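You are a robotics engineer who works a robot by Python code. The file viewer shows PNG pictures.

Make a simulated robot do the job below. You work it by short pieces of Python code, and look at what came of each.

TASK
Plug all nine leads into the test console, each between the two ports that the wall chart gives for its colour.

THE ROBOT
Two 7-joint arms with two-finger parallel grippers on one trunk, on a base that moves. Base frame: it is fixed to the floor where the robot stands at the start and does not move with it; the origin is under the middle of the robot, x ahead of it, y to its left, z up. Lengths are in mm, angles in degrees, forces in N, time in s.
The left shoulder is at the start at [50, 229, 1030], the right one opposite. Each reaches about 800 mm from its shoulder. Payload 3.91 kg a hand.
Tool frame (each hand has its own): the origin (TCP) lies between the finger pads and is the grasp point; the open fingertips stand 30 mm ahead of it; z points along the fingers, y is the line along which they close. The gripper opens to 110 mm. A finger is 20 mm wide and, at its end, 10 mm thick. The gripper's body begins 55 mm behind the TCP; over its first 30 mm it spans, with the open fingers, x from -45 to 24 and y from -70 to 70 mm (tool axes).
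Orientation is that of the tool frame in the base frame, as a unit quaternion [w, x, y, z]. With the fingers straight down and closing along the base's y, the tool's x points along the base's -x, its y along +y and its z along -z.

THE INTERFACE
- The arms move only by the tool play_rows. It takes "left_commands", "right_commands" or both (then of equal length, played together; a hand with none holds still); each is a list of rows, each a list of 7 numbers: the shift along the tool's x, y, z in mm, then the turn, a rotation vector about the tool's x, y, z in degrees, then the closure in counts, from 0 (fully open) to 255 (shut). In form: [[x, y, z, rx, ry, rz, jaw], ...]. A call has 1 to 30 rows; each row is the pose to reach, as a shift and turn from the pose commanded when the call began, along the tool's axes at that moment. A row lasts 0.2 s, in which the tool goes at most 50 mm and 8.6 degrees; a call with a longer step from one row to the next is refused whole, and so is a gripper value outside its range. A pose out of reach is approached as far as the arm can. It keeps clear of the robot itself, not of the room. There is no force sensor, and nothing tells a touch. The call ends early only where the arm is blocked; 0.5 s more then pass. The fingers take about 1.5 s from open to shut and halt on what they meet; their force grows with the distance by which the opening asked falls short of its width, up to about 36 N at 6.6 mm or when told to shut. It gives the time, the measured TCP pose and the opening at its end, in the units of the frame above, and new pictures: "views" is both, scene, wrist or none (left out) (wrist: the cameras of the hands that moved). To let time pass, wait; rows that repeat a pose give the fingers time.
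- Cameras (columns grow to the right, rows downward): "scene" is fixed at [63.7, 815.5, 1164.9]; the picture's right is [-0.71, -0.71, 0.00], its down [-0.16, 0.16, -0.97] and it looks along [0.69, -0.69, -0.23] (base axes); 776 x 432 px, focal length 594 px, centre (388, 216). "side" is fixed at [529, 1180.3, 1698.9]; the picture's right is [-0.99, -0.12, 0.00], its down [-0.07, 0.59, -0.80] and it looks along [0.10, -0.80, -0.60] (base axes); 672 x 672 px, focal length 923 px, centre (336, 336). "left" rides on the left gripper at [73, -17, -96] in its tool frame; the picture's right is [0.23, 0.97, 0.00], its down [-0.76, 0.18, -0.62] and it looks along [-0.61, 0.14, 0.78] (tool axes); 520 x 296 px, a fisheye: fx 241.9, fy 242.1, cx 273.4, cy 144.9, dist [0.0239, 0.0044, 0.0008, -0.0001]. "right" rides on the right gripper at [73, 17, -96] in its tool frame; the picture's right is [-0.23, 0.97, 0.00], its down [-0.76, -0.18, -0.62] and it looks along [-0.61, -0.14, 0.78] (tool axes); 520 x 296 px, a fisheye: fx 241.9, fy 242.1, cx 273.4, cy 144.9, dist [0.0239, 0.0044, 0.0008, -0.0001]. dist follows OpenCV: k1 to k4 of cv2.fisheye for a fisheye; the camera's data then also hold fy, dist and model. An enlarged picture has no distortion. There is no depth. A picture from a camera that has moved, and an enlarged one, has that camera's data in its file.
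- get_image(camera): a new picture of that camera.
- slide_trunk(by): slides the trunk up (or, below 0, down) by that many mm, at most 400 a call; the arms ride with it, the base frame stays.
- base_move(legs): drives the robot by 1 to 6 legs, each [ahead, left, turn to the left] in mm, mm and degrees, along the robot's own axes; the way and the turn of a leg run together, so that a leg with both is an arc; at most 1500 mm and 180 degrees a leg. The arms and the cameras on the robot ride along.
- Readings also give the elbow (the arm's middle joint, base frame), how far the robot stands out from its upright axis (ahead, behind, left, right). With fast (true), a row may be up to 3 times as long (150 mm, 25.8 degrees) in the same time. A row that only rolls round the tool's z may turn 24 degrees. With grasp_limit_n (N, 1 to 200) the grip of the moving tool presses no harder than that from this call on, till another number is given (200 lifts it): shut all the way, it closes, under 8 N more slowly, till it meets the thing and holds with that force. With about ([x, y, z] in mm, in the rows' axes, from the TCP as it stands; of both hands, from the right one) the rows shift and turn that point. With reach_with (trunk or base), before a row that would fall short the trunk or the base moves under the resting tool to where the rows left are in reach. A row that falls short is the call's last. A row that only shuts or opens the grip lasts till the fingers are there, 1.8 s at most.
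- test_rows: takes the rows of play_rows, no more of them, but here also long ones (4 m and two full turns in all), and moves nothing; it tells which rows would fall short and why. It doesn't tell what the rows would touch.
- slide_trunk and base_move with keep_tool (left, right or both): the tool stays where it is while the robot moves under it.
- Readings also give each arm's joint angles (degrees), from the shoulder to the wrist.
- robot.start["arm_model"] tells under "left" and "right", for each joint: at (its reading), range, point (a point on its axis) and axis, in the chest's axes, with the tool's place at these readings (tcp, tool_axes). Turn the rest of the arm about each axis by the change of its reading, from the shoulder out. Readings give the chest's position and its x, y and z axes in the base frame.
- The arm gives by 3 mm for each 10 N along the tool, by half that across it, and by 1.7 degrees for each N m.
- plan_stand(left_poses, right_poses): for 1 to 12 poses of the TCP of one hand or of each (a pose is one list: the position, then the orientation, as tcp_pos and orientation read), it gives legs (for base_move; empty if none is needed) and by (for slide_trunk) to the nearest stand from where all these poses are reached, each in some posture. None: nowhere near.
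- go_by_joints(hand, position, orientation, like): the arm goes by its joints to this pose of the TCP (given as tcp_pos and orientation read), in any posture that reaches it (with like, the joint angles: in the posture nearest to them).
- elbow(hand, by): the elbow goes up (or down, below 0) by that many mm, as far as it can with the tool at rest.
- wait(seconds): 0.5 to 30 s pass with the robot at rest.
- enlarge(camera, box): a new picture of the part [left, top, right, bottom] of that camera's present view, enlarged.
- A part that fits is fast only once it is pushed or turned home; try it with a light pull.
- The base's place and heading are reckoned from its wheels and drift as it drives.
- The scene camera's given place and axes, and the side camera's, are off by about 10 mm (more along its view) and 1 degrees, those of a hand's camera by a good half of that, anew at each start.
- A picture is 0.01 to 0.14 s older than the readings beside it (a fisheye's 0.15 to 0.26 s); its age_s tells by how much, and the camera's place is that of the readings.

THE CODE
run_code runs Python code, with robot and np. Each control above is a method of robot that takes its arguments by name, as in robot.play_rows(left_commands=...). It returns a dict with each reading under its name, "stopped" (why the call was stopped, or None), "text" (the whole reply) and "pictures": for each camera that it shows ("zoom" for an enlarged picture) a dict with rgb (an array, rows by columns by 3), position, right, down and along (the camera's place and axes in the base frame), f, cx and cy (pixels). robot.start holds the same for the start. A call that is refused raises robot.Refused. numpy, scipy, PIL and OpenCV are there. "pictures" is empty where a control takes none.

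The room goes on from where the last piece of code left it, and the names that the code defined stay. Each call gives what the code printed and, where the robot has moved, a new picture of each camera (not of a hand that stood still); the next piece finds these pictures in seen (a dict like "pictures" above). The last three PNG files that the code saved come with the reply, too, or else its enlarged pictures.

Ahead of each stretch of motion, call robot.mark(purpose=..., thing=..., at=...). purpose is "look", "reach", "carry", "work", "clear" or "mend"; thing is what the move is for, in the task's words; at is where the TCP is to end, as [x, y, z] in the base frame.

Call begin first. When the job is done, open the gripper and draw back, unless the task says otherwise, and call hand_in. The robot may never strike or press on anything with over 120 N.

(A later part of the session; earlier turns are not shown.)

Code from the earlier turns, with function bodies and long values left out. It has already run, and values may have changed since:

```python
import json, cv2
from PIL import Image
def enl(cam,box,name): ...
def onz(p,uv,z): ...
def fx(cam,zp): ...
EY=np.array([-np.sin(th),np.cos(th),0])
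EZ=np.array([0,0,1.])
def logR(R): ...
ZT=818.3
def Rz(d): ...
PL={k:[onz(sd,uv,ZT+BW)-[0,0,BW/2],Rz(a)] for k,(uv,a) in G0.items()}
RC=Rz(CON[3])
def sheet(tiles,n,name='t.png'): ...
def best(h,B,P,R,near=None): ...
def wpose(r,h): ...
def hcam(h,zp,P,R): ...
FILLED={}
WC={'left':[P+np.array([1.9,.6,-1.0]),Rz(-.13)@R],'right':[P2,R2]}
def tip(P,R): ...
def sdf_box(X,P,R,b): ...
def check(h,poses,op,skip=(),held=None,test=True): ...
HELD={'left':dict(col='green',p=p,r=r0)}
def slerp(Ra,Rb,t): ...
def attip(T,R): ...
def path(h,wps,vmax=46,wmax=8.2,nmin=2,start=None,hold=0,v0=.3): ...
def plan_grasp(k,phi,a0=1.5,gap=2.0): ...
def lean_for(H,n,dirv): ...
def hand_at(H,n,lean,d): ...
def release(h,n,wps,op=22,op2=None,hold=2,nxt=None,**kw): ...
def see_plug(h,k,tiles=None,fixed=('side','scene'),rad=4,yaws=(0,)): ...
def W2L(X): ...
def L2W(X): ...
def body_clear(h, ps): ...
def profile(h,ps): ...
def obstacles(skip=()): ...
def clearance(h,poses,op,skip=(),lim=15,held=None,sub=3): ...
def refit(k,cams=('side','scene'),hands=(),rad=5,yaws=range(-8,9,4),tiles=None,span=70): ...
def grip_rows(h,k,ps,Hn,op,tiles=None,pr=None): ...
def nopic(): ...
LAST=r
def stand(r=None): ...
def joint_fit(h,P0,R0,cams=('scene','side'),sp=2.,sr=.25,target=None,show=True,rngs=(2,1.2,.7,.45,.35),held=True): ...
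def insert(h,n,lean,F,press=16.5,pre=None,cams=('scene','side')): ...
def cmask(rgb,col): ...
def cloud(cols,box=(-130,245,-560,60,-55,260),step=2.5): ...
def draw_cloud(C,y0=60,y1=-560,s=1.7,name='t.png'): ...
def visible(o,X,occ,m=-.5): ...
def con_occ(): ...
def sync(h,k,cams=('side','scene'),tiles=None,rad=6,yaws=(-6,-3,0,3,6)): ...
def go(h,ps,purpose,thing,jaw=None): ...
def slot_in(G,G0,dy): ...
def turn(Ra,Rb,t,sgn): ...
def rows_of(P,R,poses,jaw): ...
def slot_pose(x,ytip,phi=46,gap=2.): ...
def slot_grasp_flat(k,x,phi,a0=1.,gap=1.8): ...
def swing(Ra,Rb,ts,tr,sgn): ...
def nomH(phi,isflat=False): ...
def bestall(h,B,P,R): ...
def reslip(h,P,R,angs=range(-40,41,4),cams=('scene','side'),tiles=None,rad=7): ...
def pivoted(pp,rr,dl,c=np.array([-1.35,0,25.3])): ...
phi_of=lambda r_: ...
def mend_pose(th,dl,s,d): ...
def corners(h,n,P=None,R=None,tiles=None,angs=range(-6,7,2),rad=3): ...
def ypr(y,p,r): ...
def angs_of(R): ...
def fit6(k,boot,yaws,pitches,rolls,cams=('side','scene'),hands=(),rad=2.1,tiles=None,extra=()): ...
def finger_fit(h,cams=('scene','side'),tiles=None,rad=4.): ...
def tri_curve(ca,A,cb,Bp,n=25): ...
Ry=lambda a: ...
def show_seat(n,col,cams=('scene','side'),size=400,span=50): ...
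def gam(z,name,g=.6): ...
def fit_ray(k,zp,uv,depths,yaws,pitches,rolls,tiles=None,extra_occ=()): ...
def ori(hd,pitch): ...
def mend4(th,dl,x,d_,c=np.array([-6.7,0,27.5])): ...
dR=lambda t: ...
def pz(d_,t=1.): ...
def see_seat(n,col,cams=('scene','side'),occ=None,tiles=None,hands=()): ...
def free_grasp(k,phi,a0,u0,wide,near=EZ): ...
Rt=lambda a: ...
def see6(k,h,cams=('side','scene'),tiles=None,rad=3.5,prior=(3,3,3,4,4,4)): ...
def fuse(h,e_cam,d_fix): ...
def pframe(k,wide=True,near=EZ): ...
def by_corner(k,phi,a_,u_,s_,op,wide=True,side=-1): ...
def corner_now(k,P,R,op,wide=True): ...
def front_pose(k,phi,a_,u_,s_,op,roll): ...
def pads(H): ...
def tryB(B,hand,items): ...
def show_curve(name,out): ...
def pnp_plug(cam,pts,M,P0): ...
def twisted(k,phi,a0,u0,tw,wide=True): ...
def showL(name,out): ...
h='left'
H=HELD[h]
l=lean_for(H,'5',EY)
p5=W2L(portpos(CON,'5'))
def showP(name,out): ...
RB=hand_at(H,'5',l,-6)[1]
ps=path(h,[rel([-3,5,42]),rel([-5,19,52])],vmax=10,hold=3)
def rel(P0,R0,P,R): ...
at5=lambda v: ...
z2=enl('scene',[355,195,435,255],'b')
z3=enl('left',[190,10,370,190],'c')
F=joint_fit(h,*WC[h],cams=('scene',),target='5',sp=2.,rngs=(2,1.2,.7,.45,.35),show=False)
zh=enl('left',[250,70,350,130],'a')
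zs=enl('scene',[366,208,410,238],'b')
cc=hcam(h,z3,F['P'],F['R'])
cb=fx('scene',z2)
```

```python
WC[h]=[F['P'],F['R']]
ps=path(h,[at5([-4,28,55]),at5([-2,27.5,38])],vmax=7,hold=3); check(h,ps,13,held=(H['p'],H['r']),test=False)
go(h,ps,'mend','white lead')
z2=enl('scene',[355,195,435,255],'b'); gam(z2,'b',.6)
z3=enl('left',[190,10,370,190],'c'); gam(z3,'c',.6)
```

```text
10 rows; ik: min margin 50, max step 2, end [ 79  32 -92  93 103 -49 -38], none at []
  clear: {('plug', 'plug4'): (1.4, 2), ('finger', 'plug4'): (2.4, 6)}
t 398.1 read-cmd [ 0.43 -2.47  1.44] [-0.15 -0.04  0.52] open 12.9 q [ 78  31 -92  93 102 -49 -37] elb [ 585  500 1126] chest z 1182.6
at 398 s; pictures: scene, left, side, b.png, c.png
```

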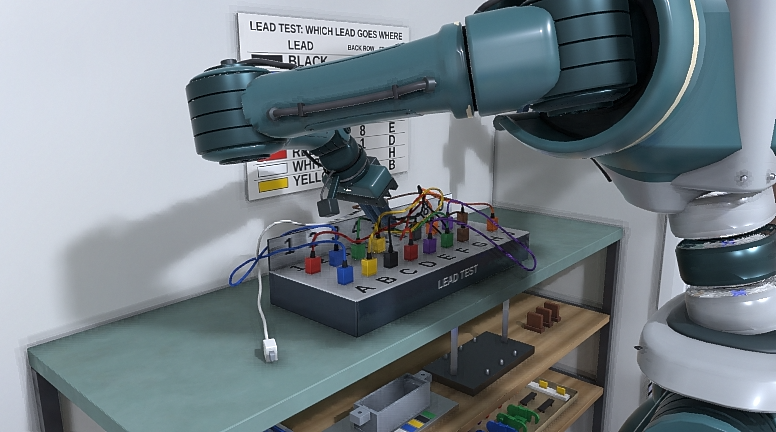

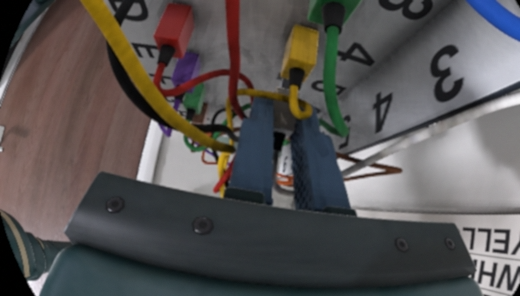

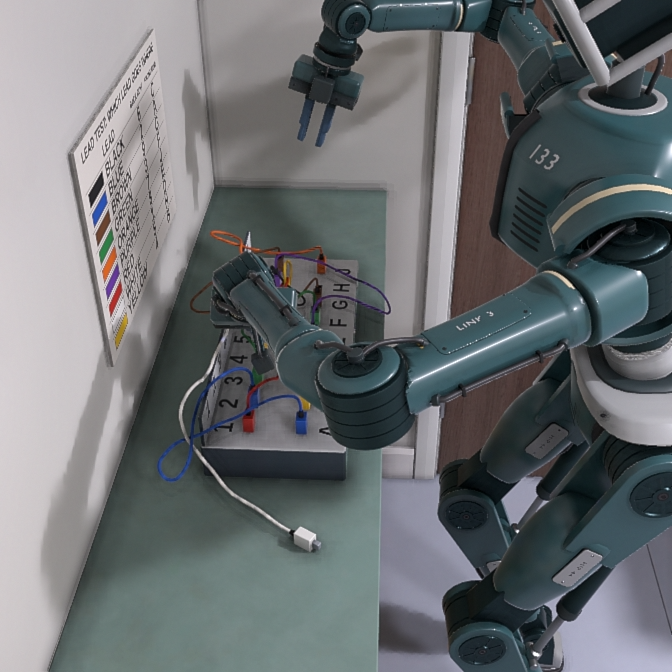

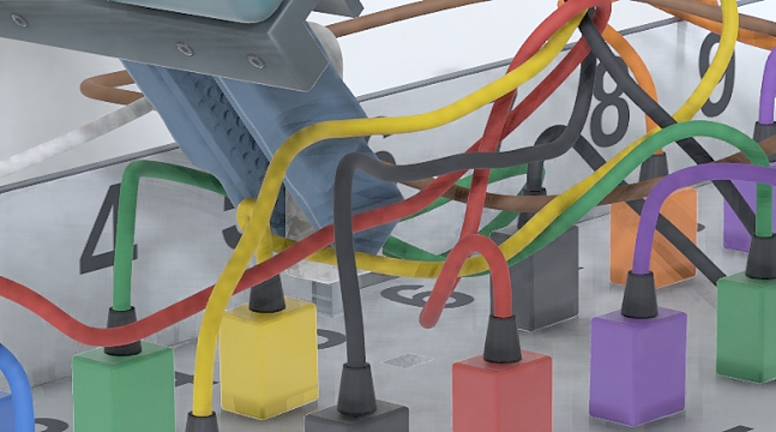

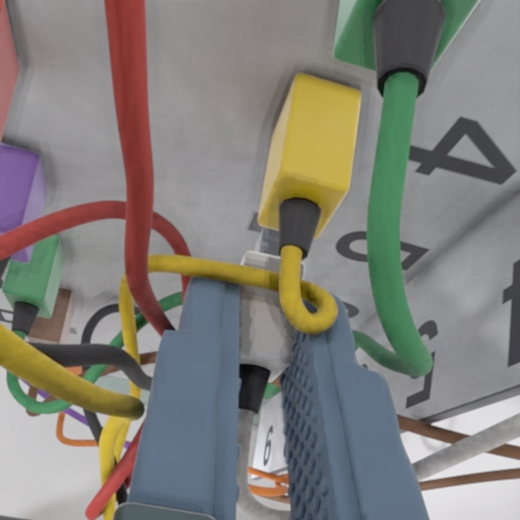

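```python
F=joint_fit(h,*WC[h],cams=('scene',),target='5',sp=1.5,rngs=(1.2,.7,.45,.35),show=False)
cc=hcam(h,z3,F['P'],F['R']); cb=fx('scene',z2)
showP('greenF',tri_curve(cc,[(100,370),(130,330),(160,305),(180,298)],cb,[(640,150),(600,185),(560,225),(520,258),(480,268),(440,260),(410,252),(390,243)]))
showP('yellow',tri_curve(cc,[(292,280),(300,320),(325,310),(300,290),(260,277),(215,268),(175,263),(140,266),(127,290),(130,350)],cb,[(266,250),(255,205),(245,215),(270,240),(310,252),(370,262),(430,269),(480,265),(520,240),(570,195)]))
zs=enl('scene',[366,210,410,240],'b'); gam(zs,'b',.6)
```

```text
blobs  0.00 edges 4:4/0.15 5:4/0.09 D:4/0.13 E:2/0.15 F:2/0.14 G:1/0.17 H:3/0.16 hand:25/0.09 scene:38/0.12
hand-cmd [0.53 0.54 1.46] [ 0.13  0.15 -0.11] slip [ 0.05 -0.02  0.09  0.03  0.36  0.1 ]
NOSE [-1.57 27.84 18.08] sd [0.13 0.2  0.1 ]
greenF (-39.9,-25.4,46.3|0.0) (-32.9,-14.8,35.0|0.1) (-25.6,-8.1,28.0|0.0) (-20.4,-4.2,26.1|0.0)
yellow (0.1,50.9,39.6|0.1) (22.2,-35.4,12.1|0.0) (10.0,41.4,40.0|0.0) (3.1,45.6,38.7|0.0) (-6.2,50.2,40.1|0.0) (-14.9,45.8,38.3|0.0) (-22.9,42.4,37.5|0.0) (-26.6,84.1,58.3|0.1) (-34.0,11.0,33.1|0.1) (-31.8,-17.6,40.3|0.2)
at 398 s; pictures: b.png
```

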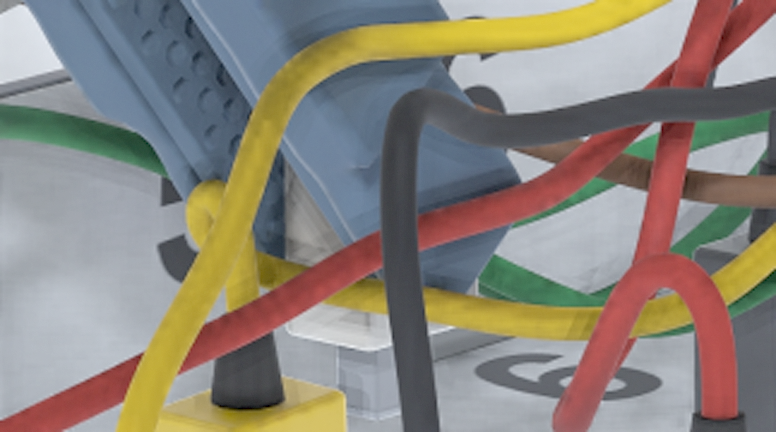

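```python
H['p'],H['r']=F['p'],F['r']; WC[h]=[F['P'],F['R']]; HV=hand_at(H,'5',l,-5); RB=HV[1]
ps=path(h,[at5([-1,21.5,28.5]),at5([0,10,26.2]),HV],vmax=7,hold=3); check(h,ps,13,held=(H['p'],H['r']),test=False)
go(h,ps,'carry','white lead')
zs=enl('scene',[374,216,418,246],'b'); gam(zs,'b',.6)
z3=enl('left',[220,50,340,170],'c'); gam(z3,'c',.6)
F=joint_fit(h,*WC[h],cams=('scene',),target='5',sp=2.,rngs=(2,1.2,.7,.45,.35))
```

```text
11 rows; ik: min margin 50, max step 1, end [ 76  27 -91  90 100 -49 -36], none at []
  clear: {('finger', 'plug4'): (1.0, 1), ('plug', 'plug4'): (1.8, 0), ('plug', 'console'): (4.9, 5)}
t 400.4 read-cmd [-1.33 -3.23  0.18] [-0.05 -0.25  0.63] open 12.9 q [ 77  27 -92  90  99 -48 -34] elb [ 595  478 1118] chest z 1182.6
blobs  0.00 edges 4:4/0.13 5:4/0.09 D:4/0.11 E:4/0.15 F:3/0.14 G:2/0.18 H:2/0.23 hand:35/0.06 scene:47/0.13
hand-cmd [-1.09  0.7  -0.73] [ 0.05 -0.25  0.4 ] slip [ 0.04  0.01 -0.26  0.01  0.24 -0.13]
NOSE [-0.66  0.45  4.22] sd [0.11 0.19 0.09]
at 400 s; pictures: scene, left, side, b.png, c.png, t.png
```

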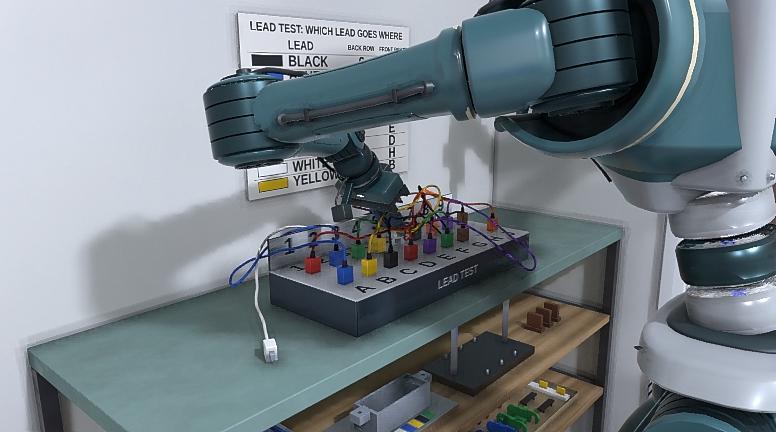

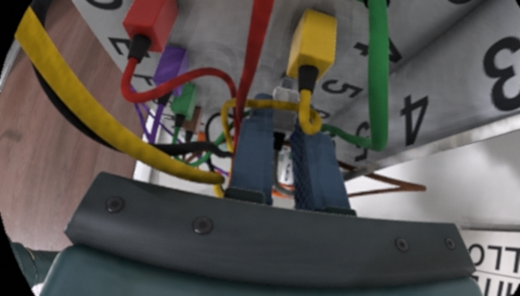

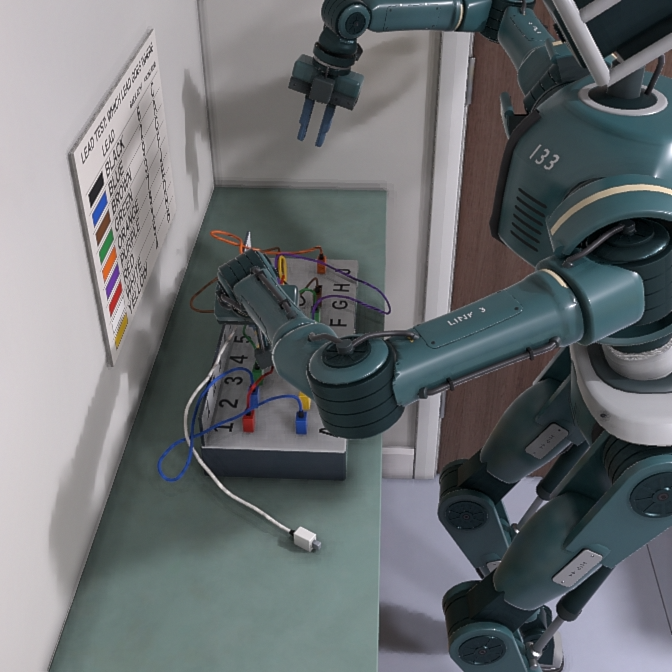

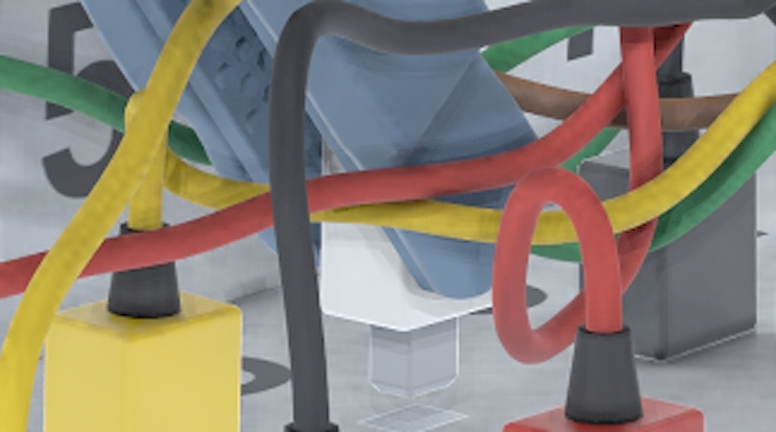

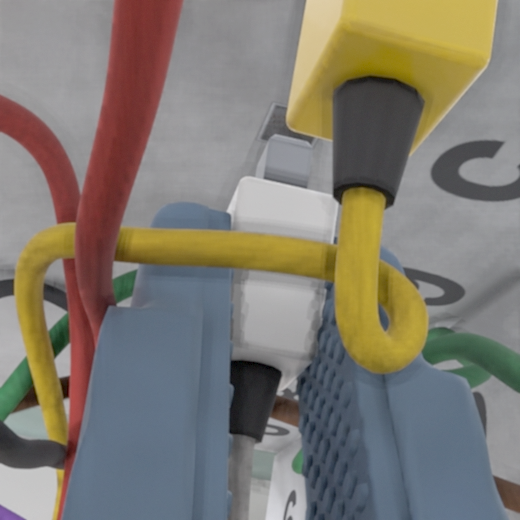

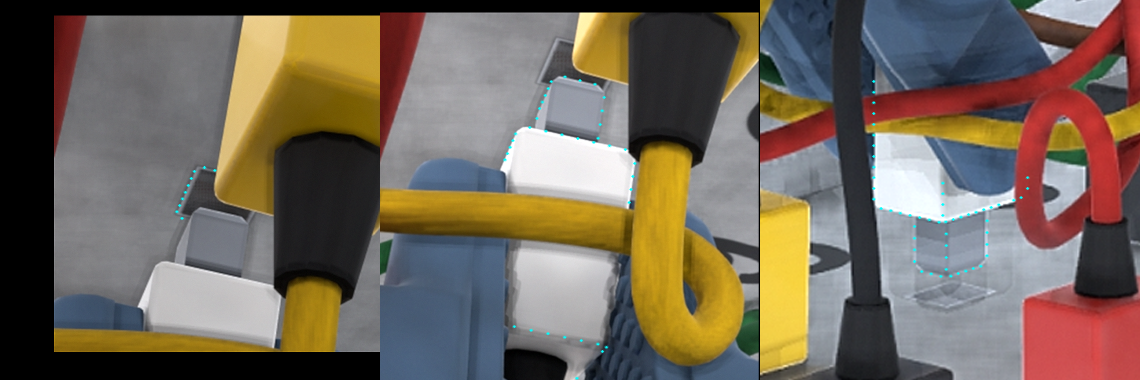

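```python
F2=insert(h,'5',l,F,cams=('scene',))
zs=enl('scene',[374,219,418,249],'b'); gam(zs,'b',.6)
z3=enl('left',[220,50,340,170],'c'); gam(z3,'c',.6)
```

```text
t 403.9 read-cmd [ 0.74 -4.03 -1.89] [ 0.19 -0.05 -0.08] open 12.9 q [ 76  26 -92  88  99 -48 -36] elb [ 597  471 1110] chest z 1182.5
blobs  0.00 edges 4:4/0.14 D:4/0.13 E:4/0.12 F:3/0.12 G:1/0.15 H:6/0.16 hand:18/0.11 scene:9/0.14
hand-cmd [ 0.03 -0.09 -1.92] [ 0.2  -0.09  0.01] slip [-0.2   0.05 -0.3   0.02 -0.38 -0.02]
NOSE [ 0.06 -0.09 -9.79] sd [0.16 0.3  0.32]
SEATED, HOLDS
at 404 s; pictures: scene, left, side, t.png, b.png, c.png
```

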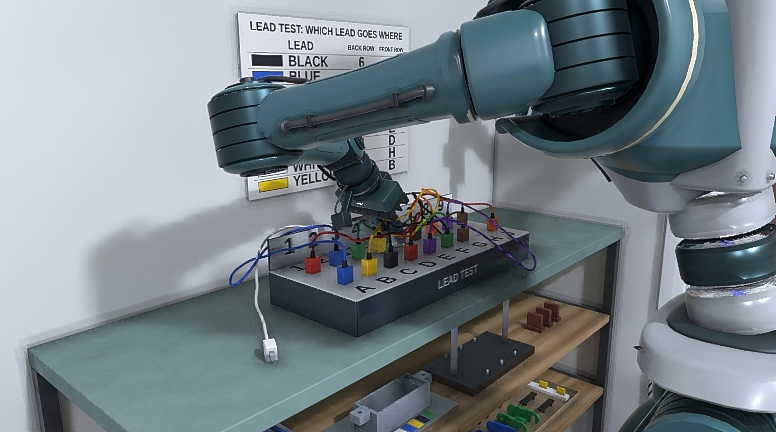

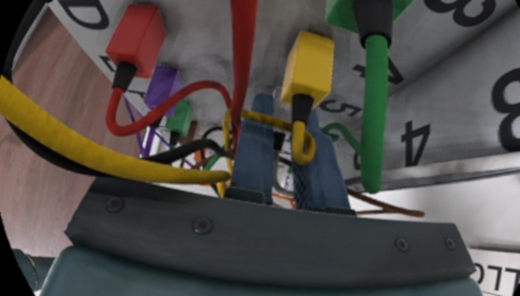

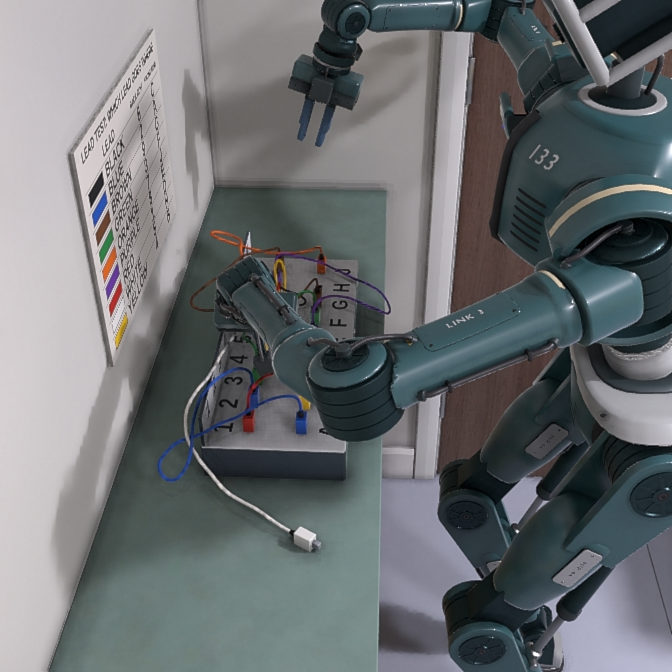

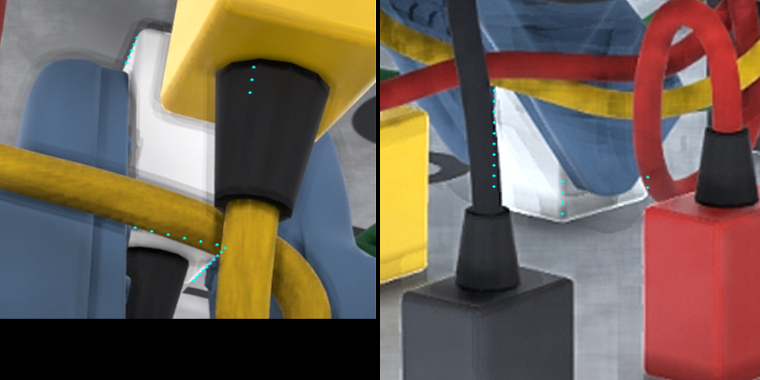

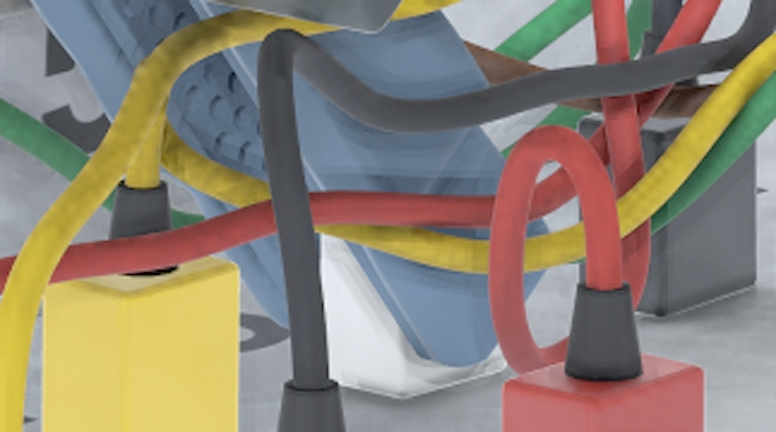

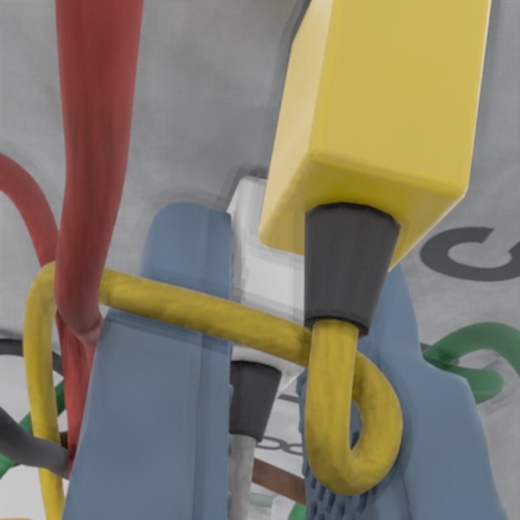

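```python
FILLED['5']='white'; k='white2'
z1=enl('side',[279,512,335,568],'a'); ca=fx('side',z1)
z2=enl('scene',[245,330,295,370],'b')
```

```text
at 404 s; pictures: a.png, b.png
```

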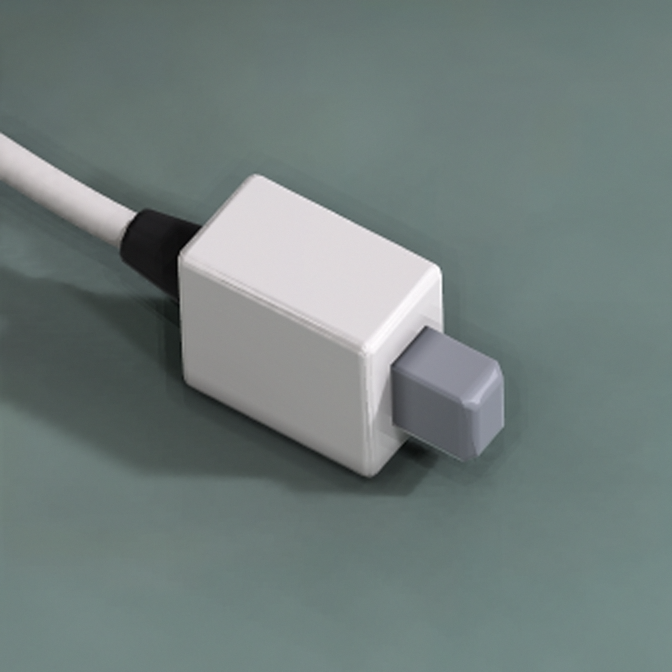

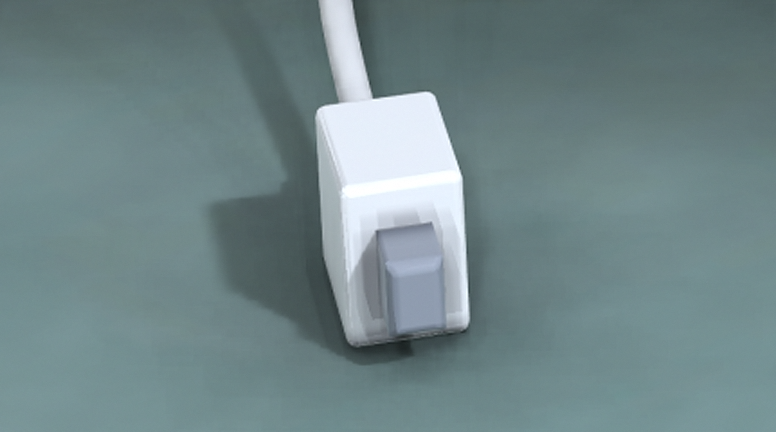

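```python
X=onz(ca,(310,262),ZT+20); PL[k]=[X-EZ*10,Rz(150)]
tl=[]; refit(k,tiles=tl); sheet(tl,2,'a.png'); B0=stand()
for phi in(46,48,50):
    G,Hn=plan_grasp(k,phi,a0=1.5,gap=1.2); S=hand_at(Hn,'H',lean_for(Hn,'H',EY),10)
    print(phi,bestall(h,B0,*G),clearance(h,[G],20,skip=(k,),lim=30,sub=1),'||',bestall(h,B0,*S),clearance(h,[S],13,lim=20,sub=1),round(body_clear(h,[S])))
```

```text
white2 [663.25 428.64 828.3 ] [-14.78 147.84 -45.59] moved [ 0.18 -0.45 -0.  ] hd 153.5 zrow [0. 0. 1.] score 0.89 rms 0.09 n 205
46 17 [  88   28 -129   72  110  -98    8] | 2 [  74   34 -102   72  -89  112 -170] {('finger', 'table'): (1.2, 0), ('rail', 'console'): (19.2, 0), ('flange', 'sign'): (26.4, 0), ('wrist', 'sign'): (17.2, 0)} || 31 [ 70   8 -92  88  79 -42 -13] | 18 [  98   -2 -126   88  -56   12  153] {('finger', 'console'): (3.6, 0), ('finger', 'plugG'): (2.4, 0), ('cam', 'plugE'): (2.9, 0)} 196
48 15 [  87   27 -128   70  110 -100    7] | 1 [  73   33 -102   70  -89  113 -171] {('finger', 'table'): (1.2, 0), ('rail', 'console'): (16.9, 0), ('flange', 'sign'): (23.3, 0), ('wrist', 'sign'): (11.2, 0)} || 30 [ 70   7 -91  88  79 -44 -12] | 18 [ 101   -4 -128   88  -50   12  150] {('finger', 'console'): (3.8, 0), ('finger', 'plugG'): (3.6, 0), ('cam', 'plugE'): (6.4, 0)} 196
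50 14 [  88   24 -132   67  113 -100    5] | 1 [ 93 -22 146  67  15  78 143] {('finger', 'table'): (1.2, 0), ('rail', 'console'): (14.4, 0), ('flange', 'sign'): (20.1, 0), ('wrist', 'sign'): (5.2, 0)} || 29 [ 71   6 -91  87  78 -47 -12] | 16 [ 103   -6 -130   87  -44   12  147] {('finger', 'console'): (4.1, 0), ('finger', 'plugG'): (4.9, 0), ('cam', 'plugE'): (11.0, 0)} 197
at 404 s; pictures: a.png
```

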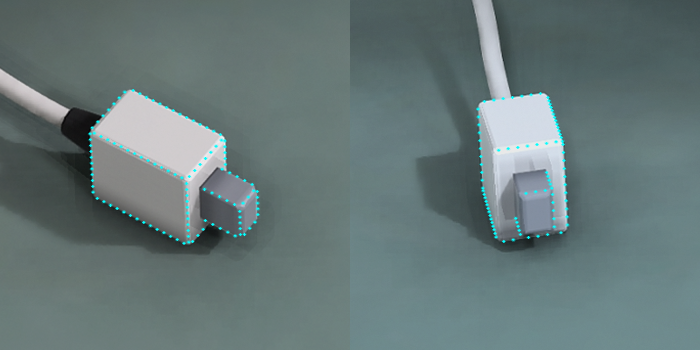

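```python
am=robot.start['arm_model']['left']; print({kk:(v if kk in('tcp',) else '') for kk,v in am.items()} if isinstance(am,dict) else type(am))
try:
    js=am['joints'] if 'joints' in am else None
    for j in (js or []): print(j)
except Exception as e: print(e)
O=obstacles(()); 
def drum_gap(P,R,E,dz=190,rad=36,hl=56):
    W_=P-dz*R[:,2]; ax=np.cross(W_-E,R[:,2]); ax/=np.linalg.norm(ax); e1=R[:,2]; e2=np.cross(ax,e1)
    X=np.array([W_+ax*t+rad*(e1*np.cos(a)+e2*np.sin(a)) for t in np.linspace(-hl,hl,15) for a in np.linspace(0,6.28,36)])
    return sdf_box(X,*O['sign']).min(),W2L(W_),RC.T@ax
for phi in(46,48,50):
    G,Hn=plan_grasp(k,phi,a0=1.5,gap=1.2); print(phi,drum_gap(*G,best(h,B0,*G)[2]))
```

```text
{'at': '', 'range': '', 'point': '', 'axis': '', 'slides': '', 'tcp': [520.3, 163.2, 104.4], 'tool_axes': ''}
46 (np.float64(23.475581282534016), array([120.99,  68.71, 105.22]), array([ 0.54,  0.84, -0.05]))
48 (np.float64(16.50626479561871), array([125.5 ,  66.08,  99.83]), array([ 0.54,  0.84, -0.04]))
50 (np.float64(9.60371545435243), array([129.84,  63.55,  94.25]), array([ 0.52,  0.85, -0.02]))
at 404 s; pictures: none, as the robot has not moved
```

```python
G,Hn=plan_grasp(k,47.5,a0=1.5,gap=1.2); P,R=WC[h]; t0=tip(P,R); pre=(G[0]+EZ*26,G[1])
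wps=[attip(t0-R[:,2]*30+EZ*3,R),attip(t0-R[:,2]*62+EZ*22,R),attip(L2W([55,-70,125]),slerp(R,G[1],.2)),attip(L2W([15,70,100]),slerp(R,G[1],.65)),attip(L2W([-12,143,25]),slerp(R,G[1],.97)),pre]
ps=path(h,wps,hold=3); check(h,ps,20); profile(h,ps); print(min(drum_gap(*p,best(h,B0,*p)[2])[0] for p in ps[-9:]))
```

```text
21 rows; ik: min margin 11, max step 7, end [  91   28 -129   74  111 -101    8], none at []
  clear: {('finger', 'plug4'): (7.5, 0), ('finger', 'plug5'): (2.9, 0), ('finger', 'white2'): (7.8, 20)}
  test: every row is in reach
51/257 50/257 48/255 45/251 45/246 43/241 39/237 36/234 31/233 27/233 24/234 21/236 17/236 15/237 13/237 13/237 13/236 14/236 14/236 14/236 14/236
44.09311690467863
at 404 s; pictures: scene, side
```

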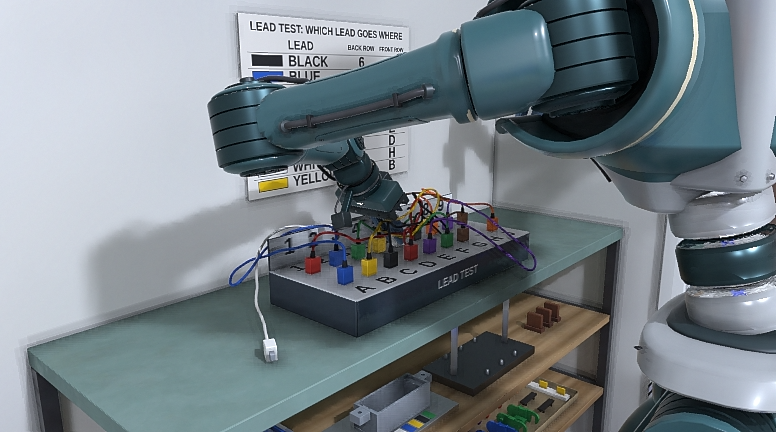

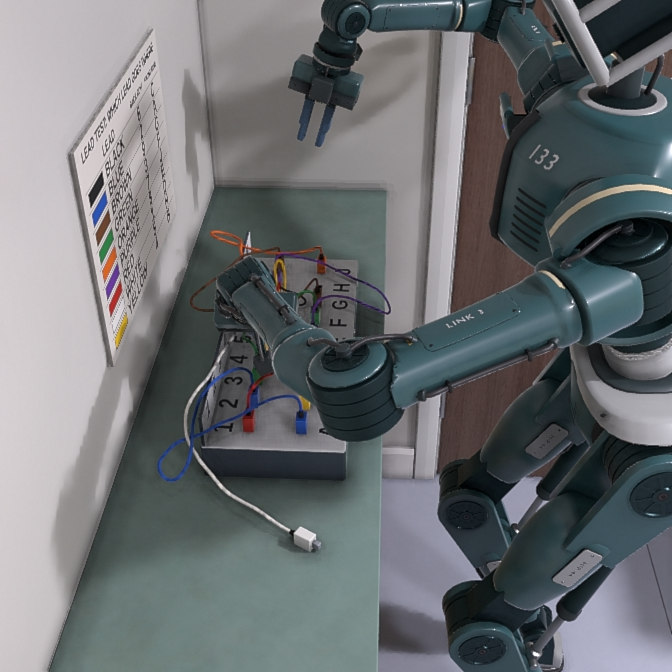

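```python
release(h,'5',wps,op=20,hold=3,nxt=('reach','white lead',G[0]))
see_seat('5','white',cams=('scene','side'))
z1=enl('side',[190,200,400,410],'b'); gam(z1,'b',.6)
z2=enl('scene',[350,170,540,290],'c'); gam(z2,'c',.6)
tl=[]
sync(h,k,tiles=tl)
d=finger_fit(h,tiles=tl,rad=2.5)
sheet([cv2.resize(t,(400,400)) for t in tl],4,'a.png')
```

```text
t 404.8 read-cmd [ 0.71 -4.58  0.91] [-0.24  0.29  0.07] open 19.6 q [ 76  26 -92  88 100 -48 -36] elb [ 597  473 1110] chest z 1182.6
t 409.1 read-cmd [-1.   -5.36 -1.77] [-0.22  0.27  0.18] open 20.0 q [  86   30 -120   73  106 -105   10] elb [ 592  497 1156] chest z 1184.8
5 white nose [ -0.08  -0.24 -10.18] axis [-0.01  0.01 -1.  ] score 0.68 rms 0.16 n 119
white2 [663.28 428.62 828.33] [-14.75 147.82 -45.56] moved [ 0.03 -0.02  0.04] hd 153.5 zrow [0. 0. 1.] score 0.88 rms 0.09 n 183
white2 seen-known [0.15 3.04 0.  ] yaw 0.0 score 0.96 rms 0.08 n 48
fingers seen - cmd [-0.57  0.63 -2.17] score 128.2 of 213
at 409 s; pictures: scene, left, side, b.png, c.png, a.png
```

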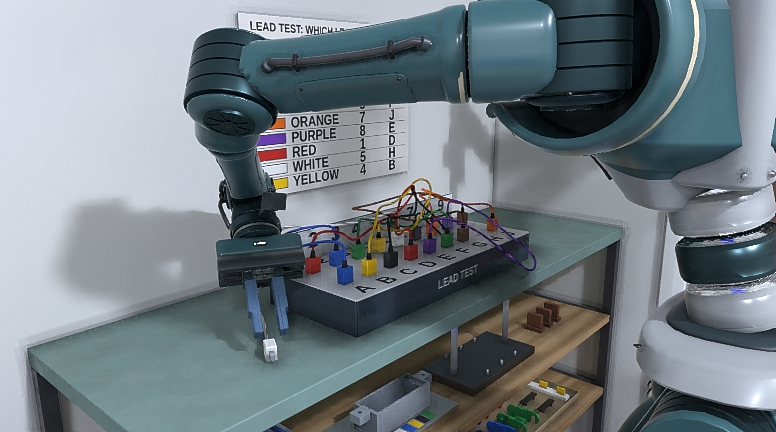

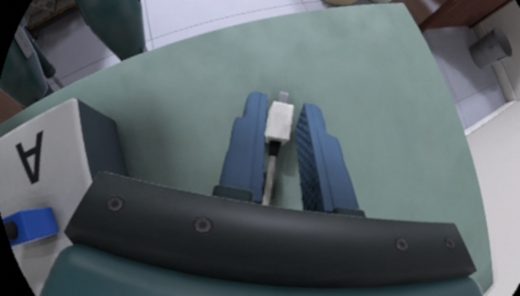

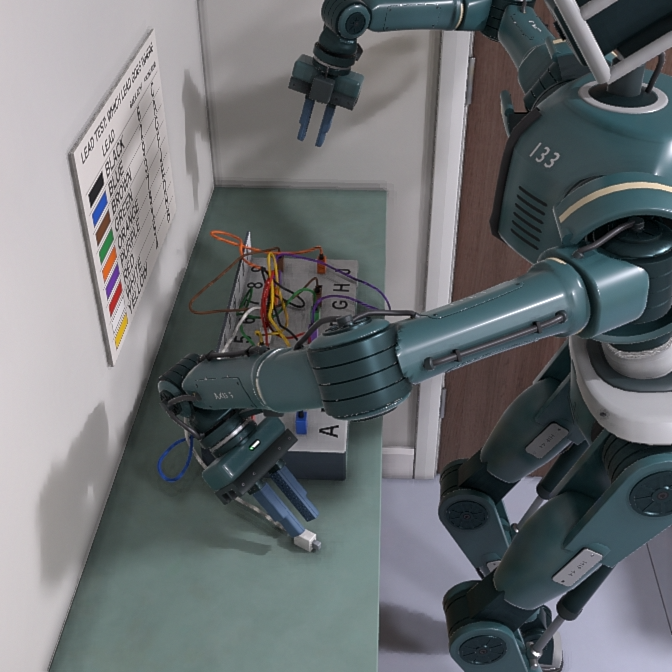

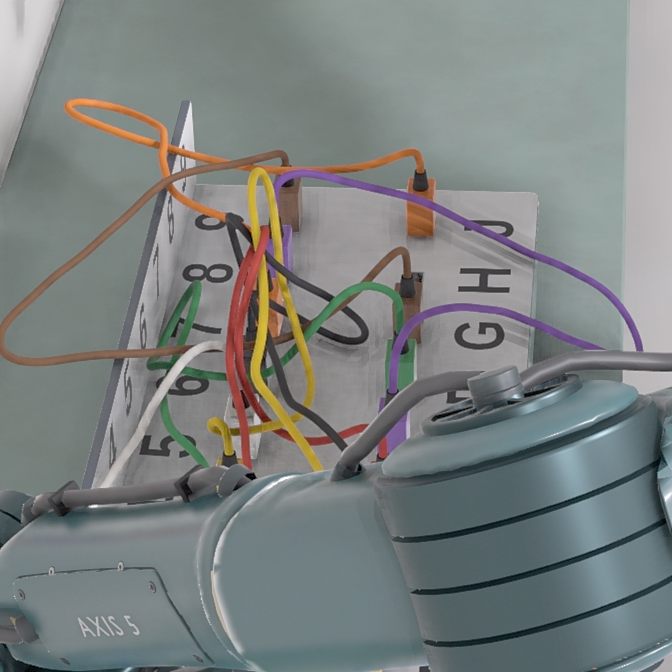

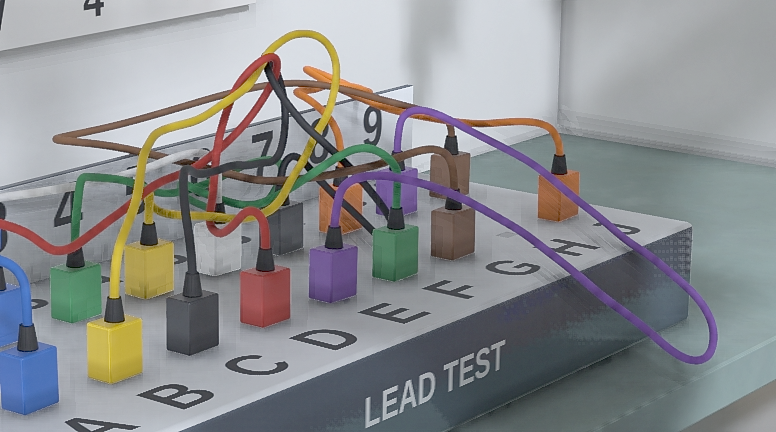

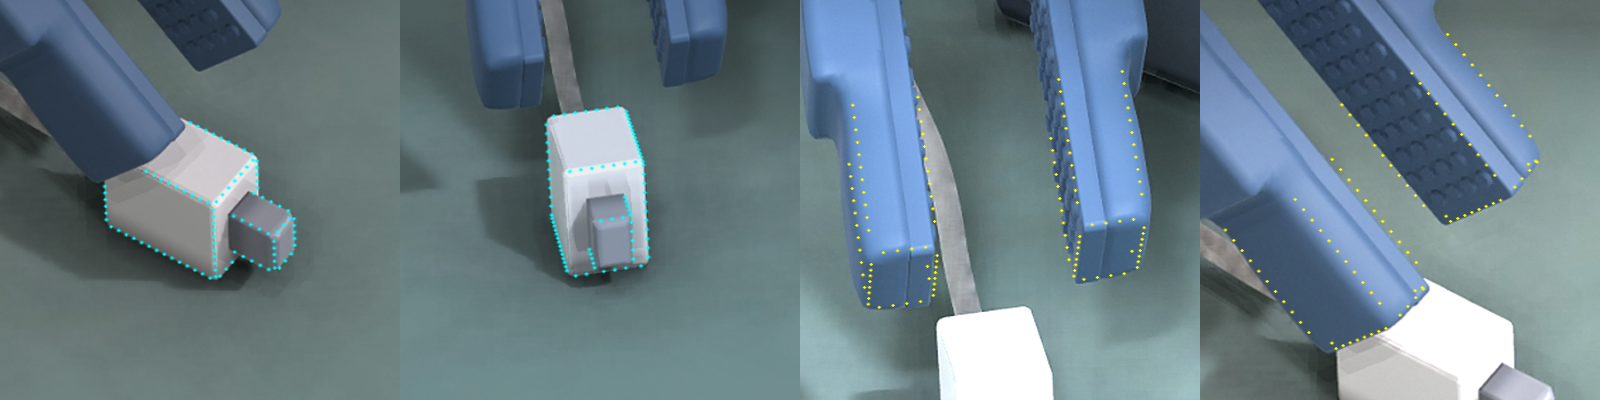

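```python
import inspect
tl=[]
p,r=see_plug(h,k,tl)
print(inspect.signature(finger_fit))
o=finger_fit(h,tiles=tl)
print(o)
print(WC[h][0], wpose(LAST,h)[0])
print([t.shape for t in tl])
try:
    sheet([np.array(Image.fromarray(t).resize((450,450))) for t in tl],3)
except Exception as e: print(e)
```

```text
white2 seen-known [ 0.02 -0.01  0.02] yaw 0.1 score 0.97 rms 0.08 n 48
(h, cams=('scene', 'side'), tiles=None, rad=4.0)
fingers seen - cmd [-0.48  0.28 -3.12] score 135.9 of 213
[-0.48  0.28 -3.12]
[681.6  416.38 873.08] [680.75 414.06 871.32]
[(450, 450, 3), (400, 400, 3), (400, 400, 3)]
at 409 s; pictures: t.png
```

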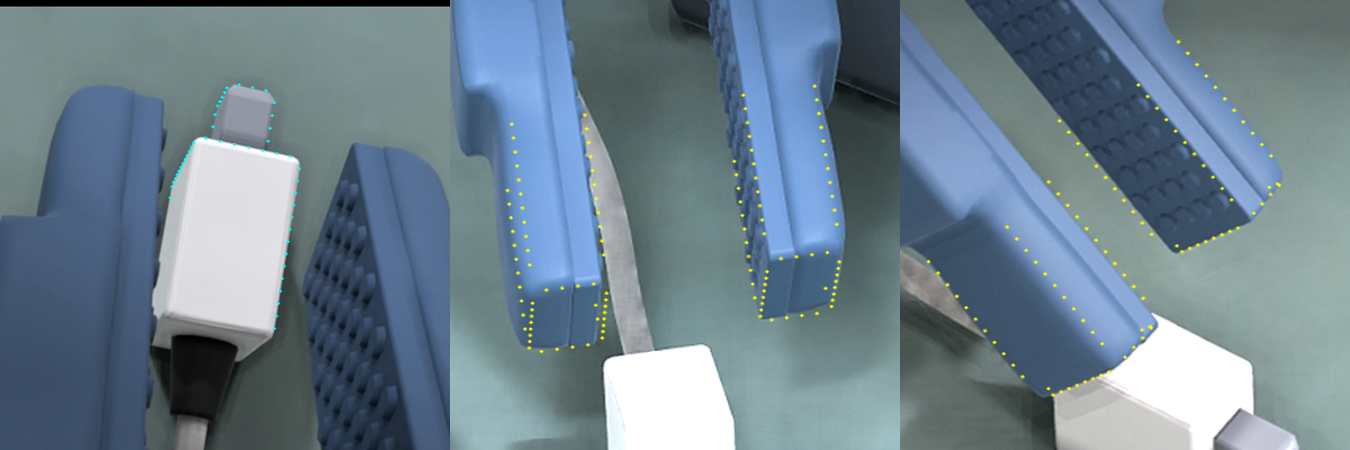

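```python
WC[h][0]=WC[h][0]+np.array([-.3,.2,-2.4])
tl=[]
p,r=see_plug(h,k,tl)
o=finger_fit(h,tiles=tl)
print(WC[h][0], wpose(LAST,h)[0])
sheet([np.array(Image.fromarray(t).resize((450,450))) for t in tl],3)
```

```text
white2 seen-known [ 0.29 -0.56 -0.21] yaw -0.4 score 0.96 rms 0.09 n 47
fingers seen - cmd [-0.43  0.33 -0.71] score 135.7 of 213
[681.3  416.58 870.68] [680.75 414.06 871.32]
at 409 s; pictures: t.png
```

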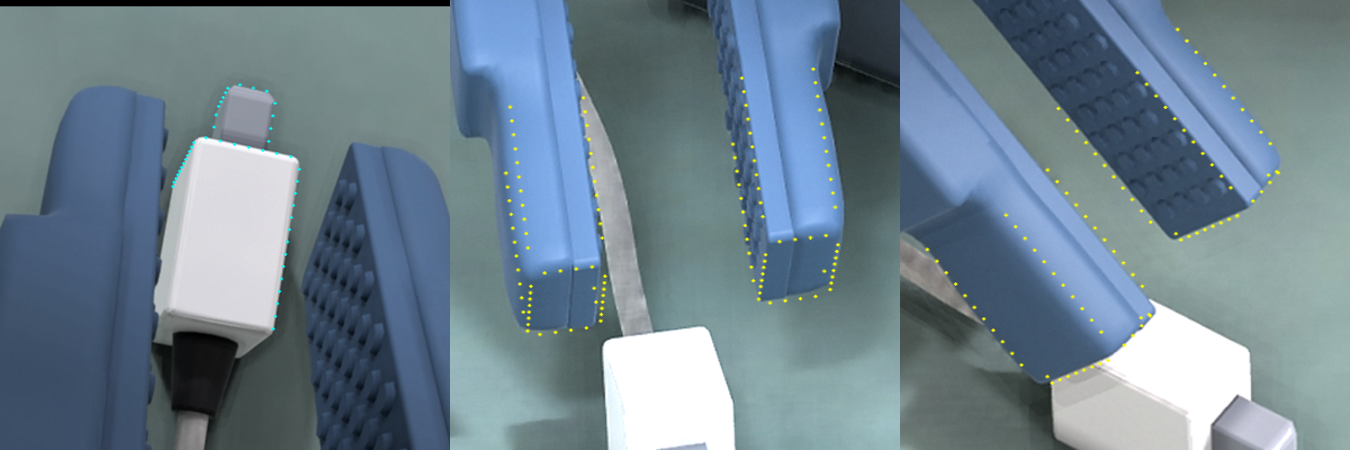

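```python
WC[h][0]=WC[h][0]+np.array([-.35,.45,-.4])
ps=path(h,[G],vmax=10); check(h,ps,20,skip=(k,))
tl=[]
grip_rows(h,k,ps,Hn,20,tiles=tl); print(pads(HELD[h]))
sheet([np.array(Image.fromarray(t).resize((450,450))) for t in tl],len(tl))
```

```text
6 rows; ik: min margin 10, max step 1, end [  83   29 -120   70  103 -104    8], none at []
  clear: {('finger', 'table'): (1.2, 5), ('wrist', 'sign'): (12.7, 5)}
  test: every row is in reach
t 410.9 read-cmd [-1.02 -3.08  1.64] [-0.26  0.29  0.16] open 12.7 q [  83   29 -120   70  104 -104    8] elb [ 593  492 1143] chest z 1184.8
in hand: off [-0.65  0.04 -0.93] [-0.02  0.38 -0.17] sd [0.16 0.1  0.38 0.28 0.59 0.24] rms 0.11 n 38
('phi 47.9', [array([-4.3, -7.6]), array([8.6, 6.7])])
at 411 s; pictures: scene, left, side, t.png
```

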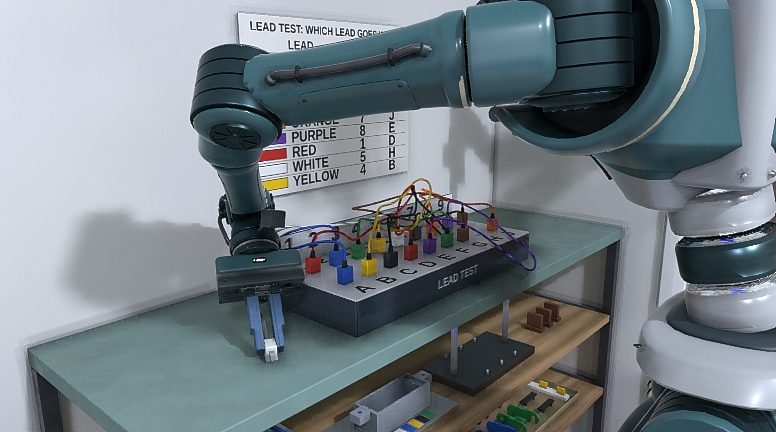

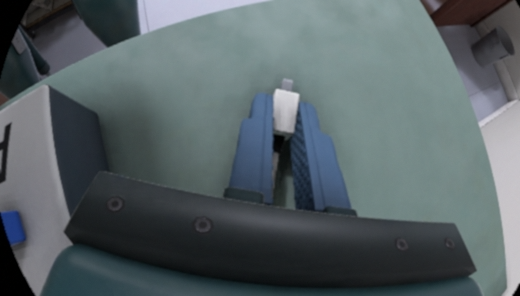

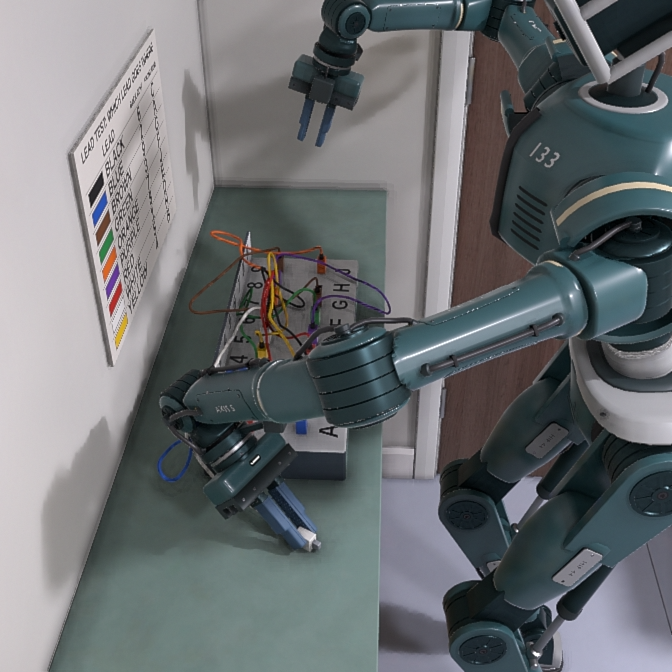

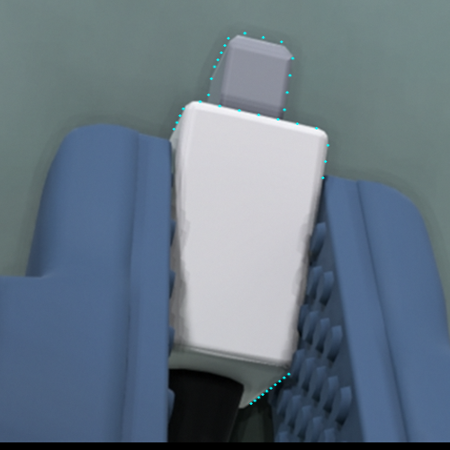

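```python
H=HELD[h]; l=lean_for(H,'H',EY); HV=hand_at(H,'H',l,-8)
print(l, W2L(tip(*HV)), RC.T@HV[1], W2L(tip(*WC[h])), RC.T@WC[h][1], sep='\n')
print('rot',np.degrees(logR(RC.T@HV[1]@WC[h][1].T@RC)))
a=enl('side',[140,200,420,480],'a'); b=enl('scene',[260,160,560,330],'b')
```

```text
1
[   0.04 -344.5    27.84]
[[-0.    1.   -0.  ]
 [ 0.74 -0.   -0.67]
 [-0.67 -0.   -0.74]]
[-16.08 148.59 -47.02]
[[-0.58  0.5  -0.64]
 [ 0.34  0.86  0.37]
 [ 0.74 -0.   -0.67]]
rot [-80.86 -46.28 -46.5 ]
(Ra, Rb, t)
at 411 s; pictures: a.png, b.png
```

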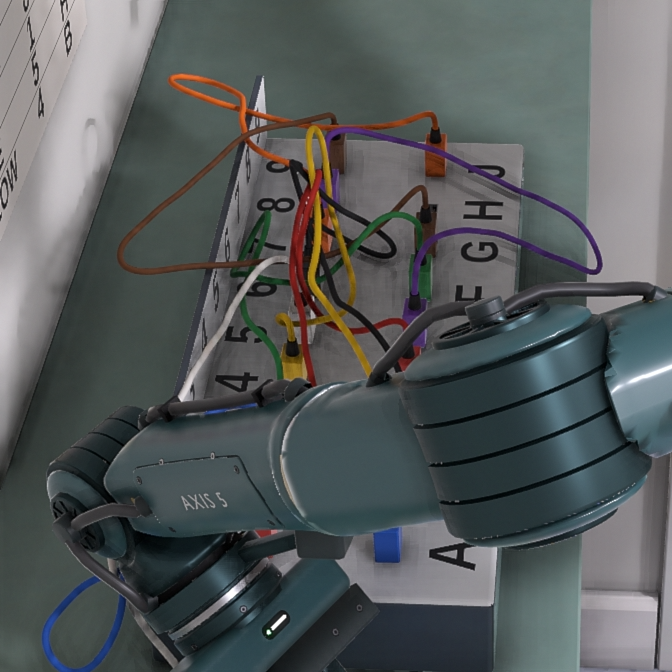

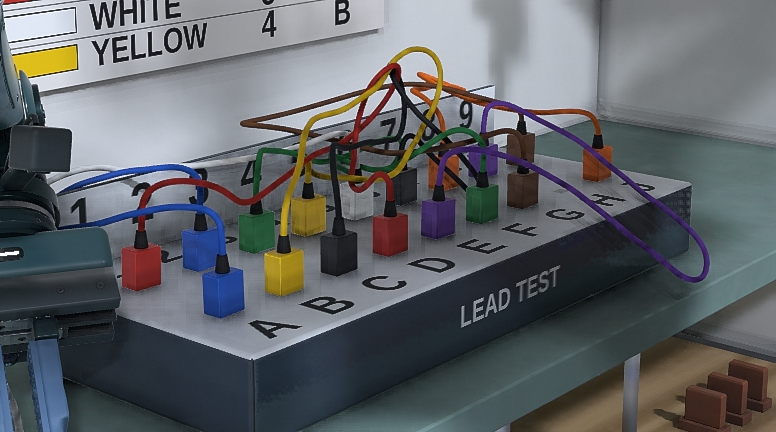

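```python
R0=WC[h][1]; R1=HV[1]; T0=W2L(tip(*WC[h]))
def wp(x,y,z,t): return attip(L2W(np.array([x,y,z],float)),slerp(R0,R1,t))
W1=[wp(T0[0]-3,T0[1],0,0),wp(-30,110,70,.25),wp(-35,0,125,.65),wp(-25,-130,140,.95)]
W2=[wp(-12,-260,135,1),wp(-1,-338,100,1),wp(0,-344.5,62,1)]
ps=path(h,W1+W2); check(h,ps,13,held=(H['p'],H['r'])); profile(h,ps)
ps1=path(h,W1); check(h,ps1,13,held=(H['p'],H['r']))
```

```text
22 rows; ik: min margin 9, max step 9, end [  93    5 -108   91  100  -30  -10], none at []
  clear: {('finger', 'table'): (14.9, 0), ('plug', 'table'): (12.7, 0)}
  test: every row is in reach
15/236 13/234 16/226 18/217 21/208 23/198 25/188 30/178 29/169 27/162 24/156 23/154 22/155 23/158 25/163 29/170 34/177 41/186 33/194 31/197 30/197 30/197
17 rows; ik: min margin 9, max step 9, end [ 103   45 -105  120  111  -45  -21], none at []
  clear: {('finger', 'table'): (14.2, 0), ('plug', 'table'): (12.0, 0)}
  test: every row is in reach
at 411 s; pictures: scene, side
```

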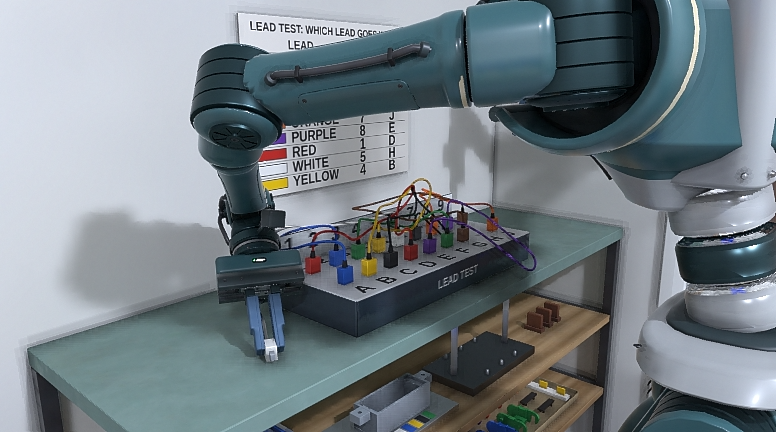

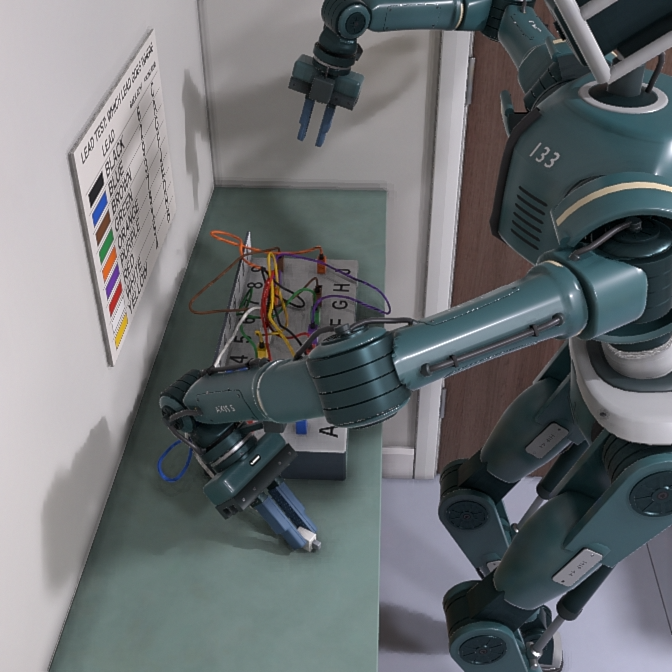

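```python
ps1=path(h,W1,vmax=40)
go(h,ps1,'carry','white lead')
a=enl('side',[140,200,420,480],'a'); b=enl('scene',[220,100,560,330],'b')
```

```text
t 414.8 read-cmd [ 0.91 -1.62  2.77] [ 0.04 -0.1   0.17] open 12.7 q [ 90  46 -90 120 103 -54 -17] elb [ 540  559 1186] chest z 1186.0
at 415 s; pictures: scene, left, side, a.png, b.png
```

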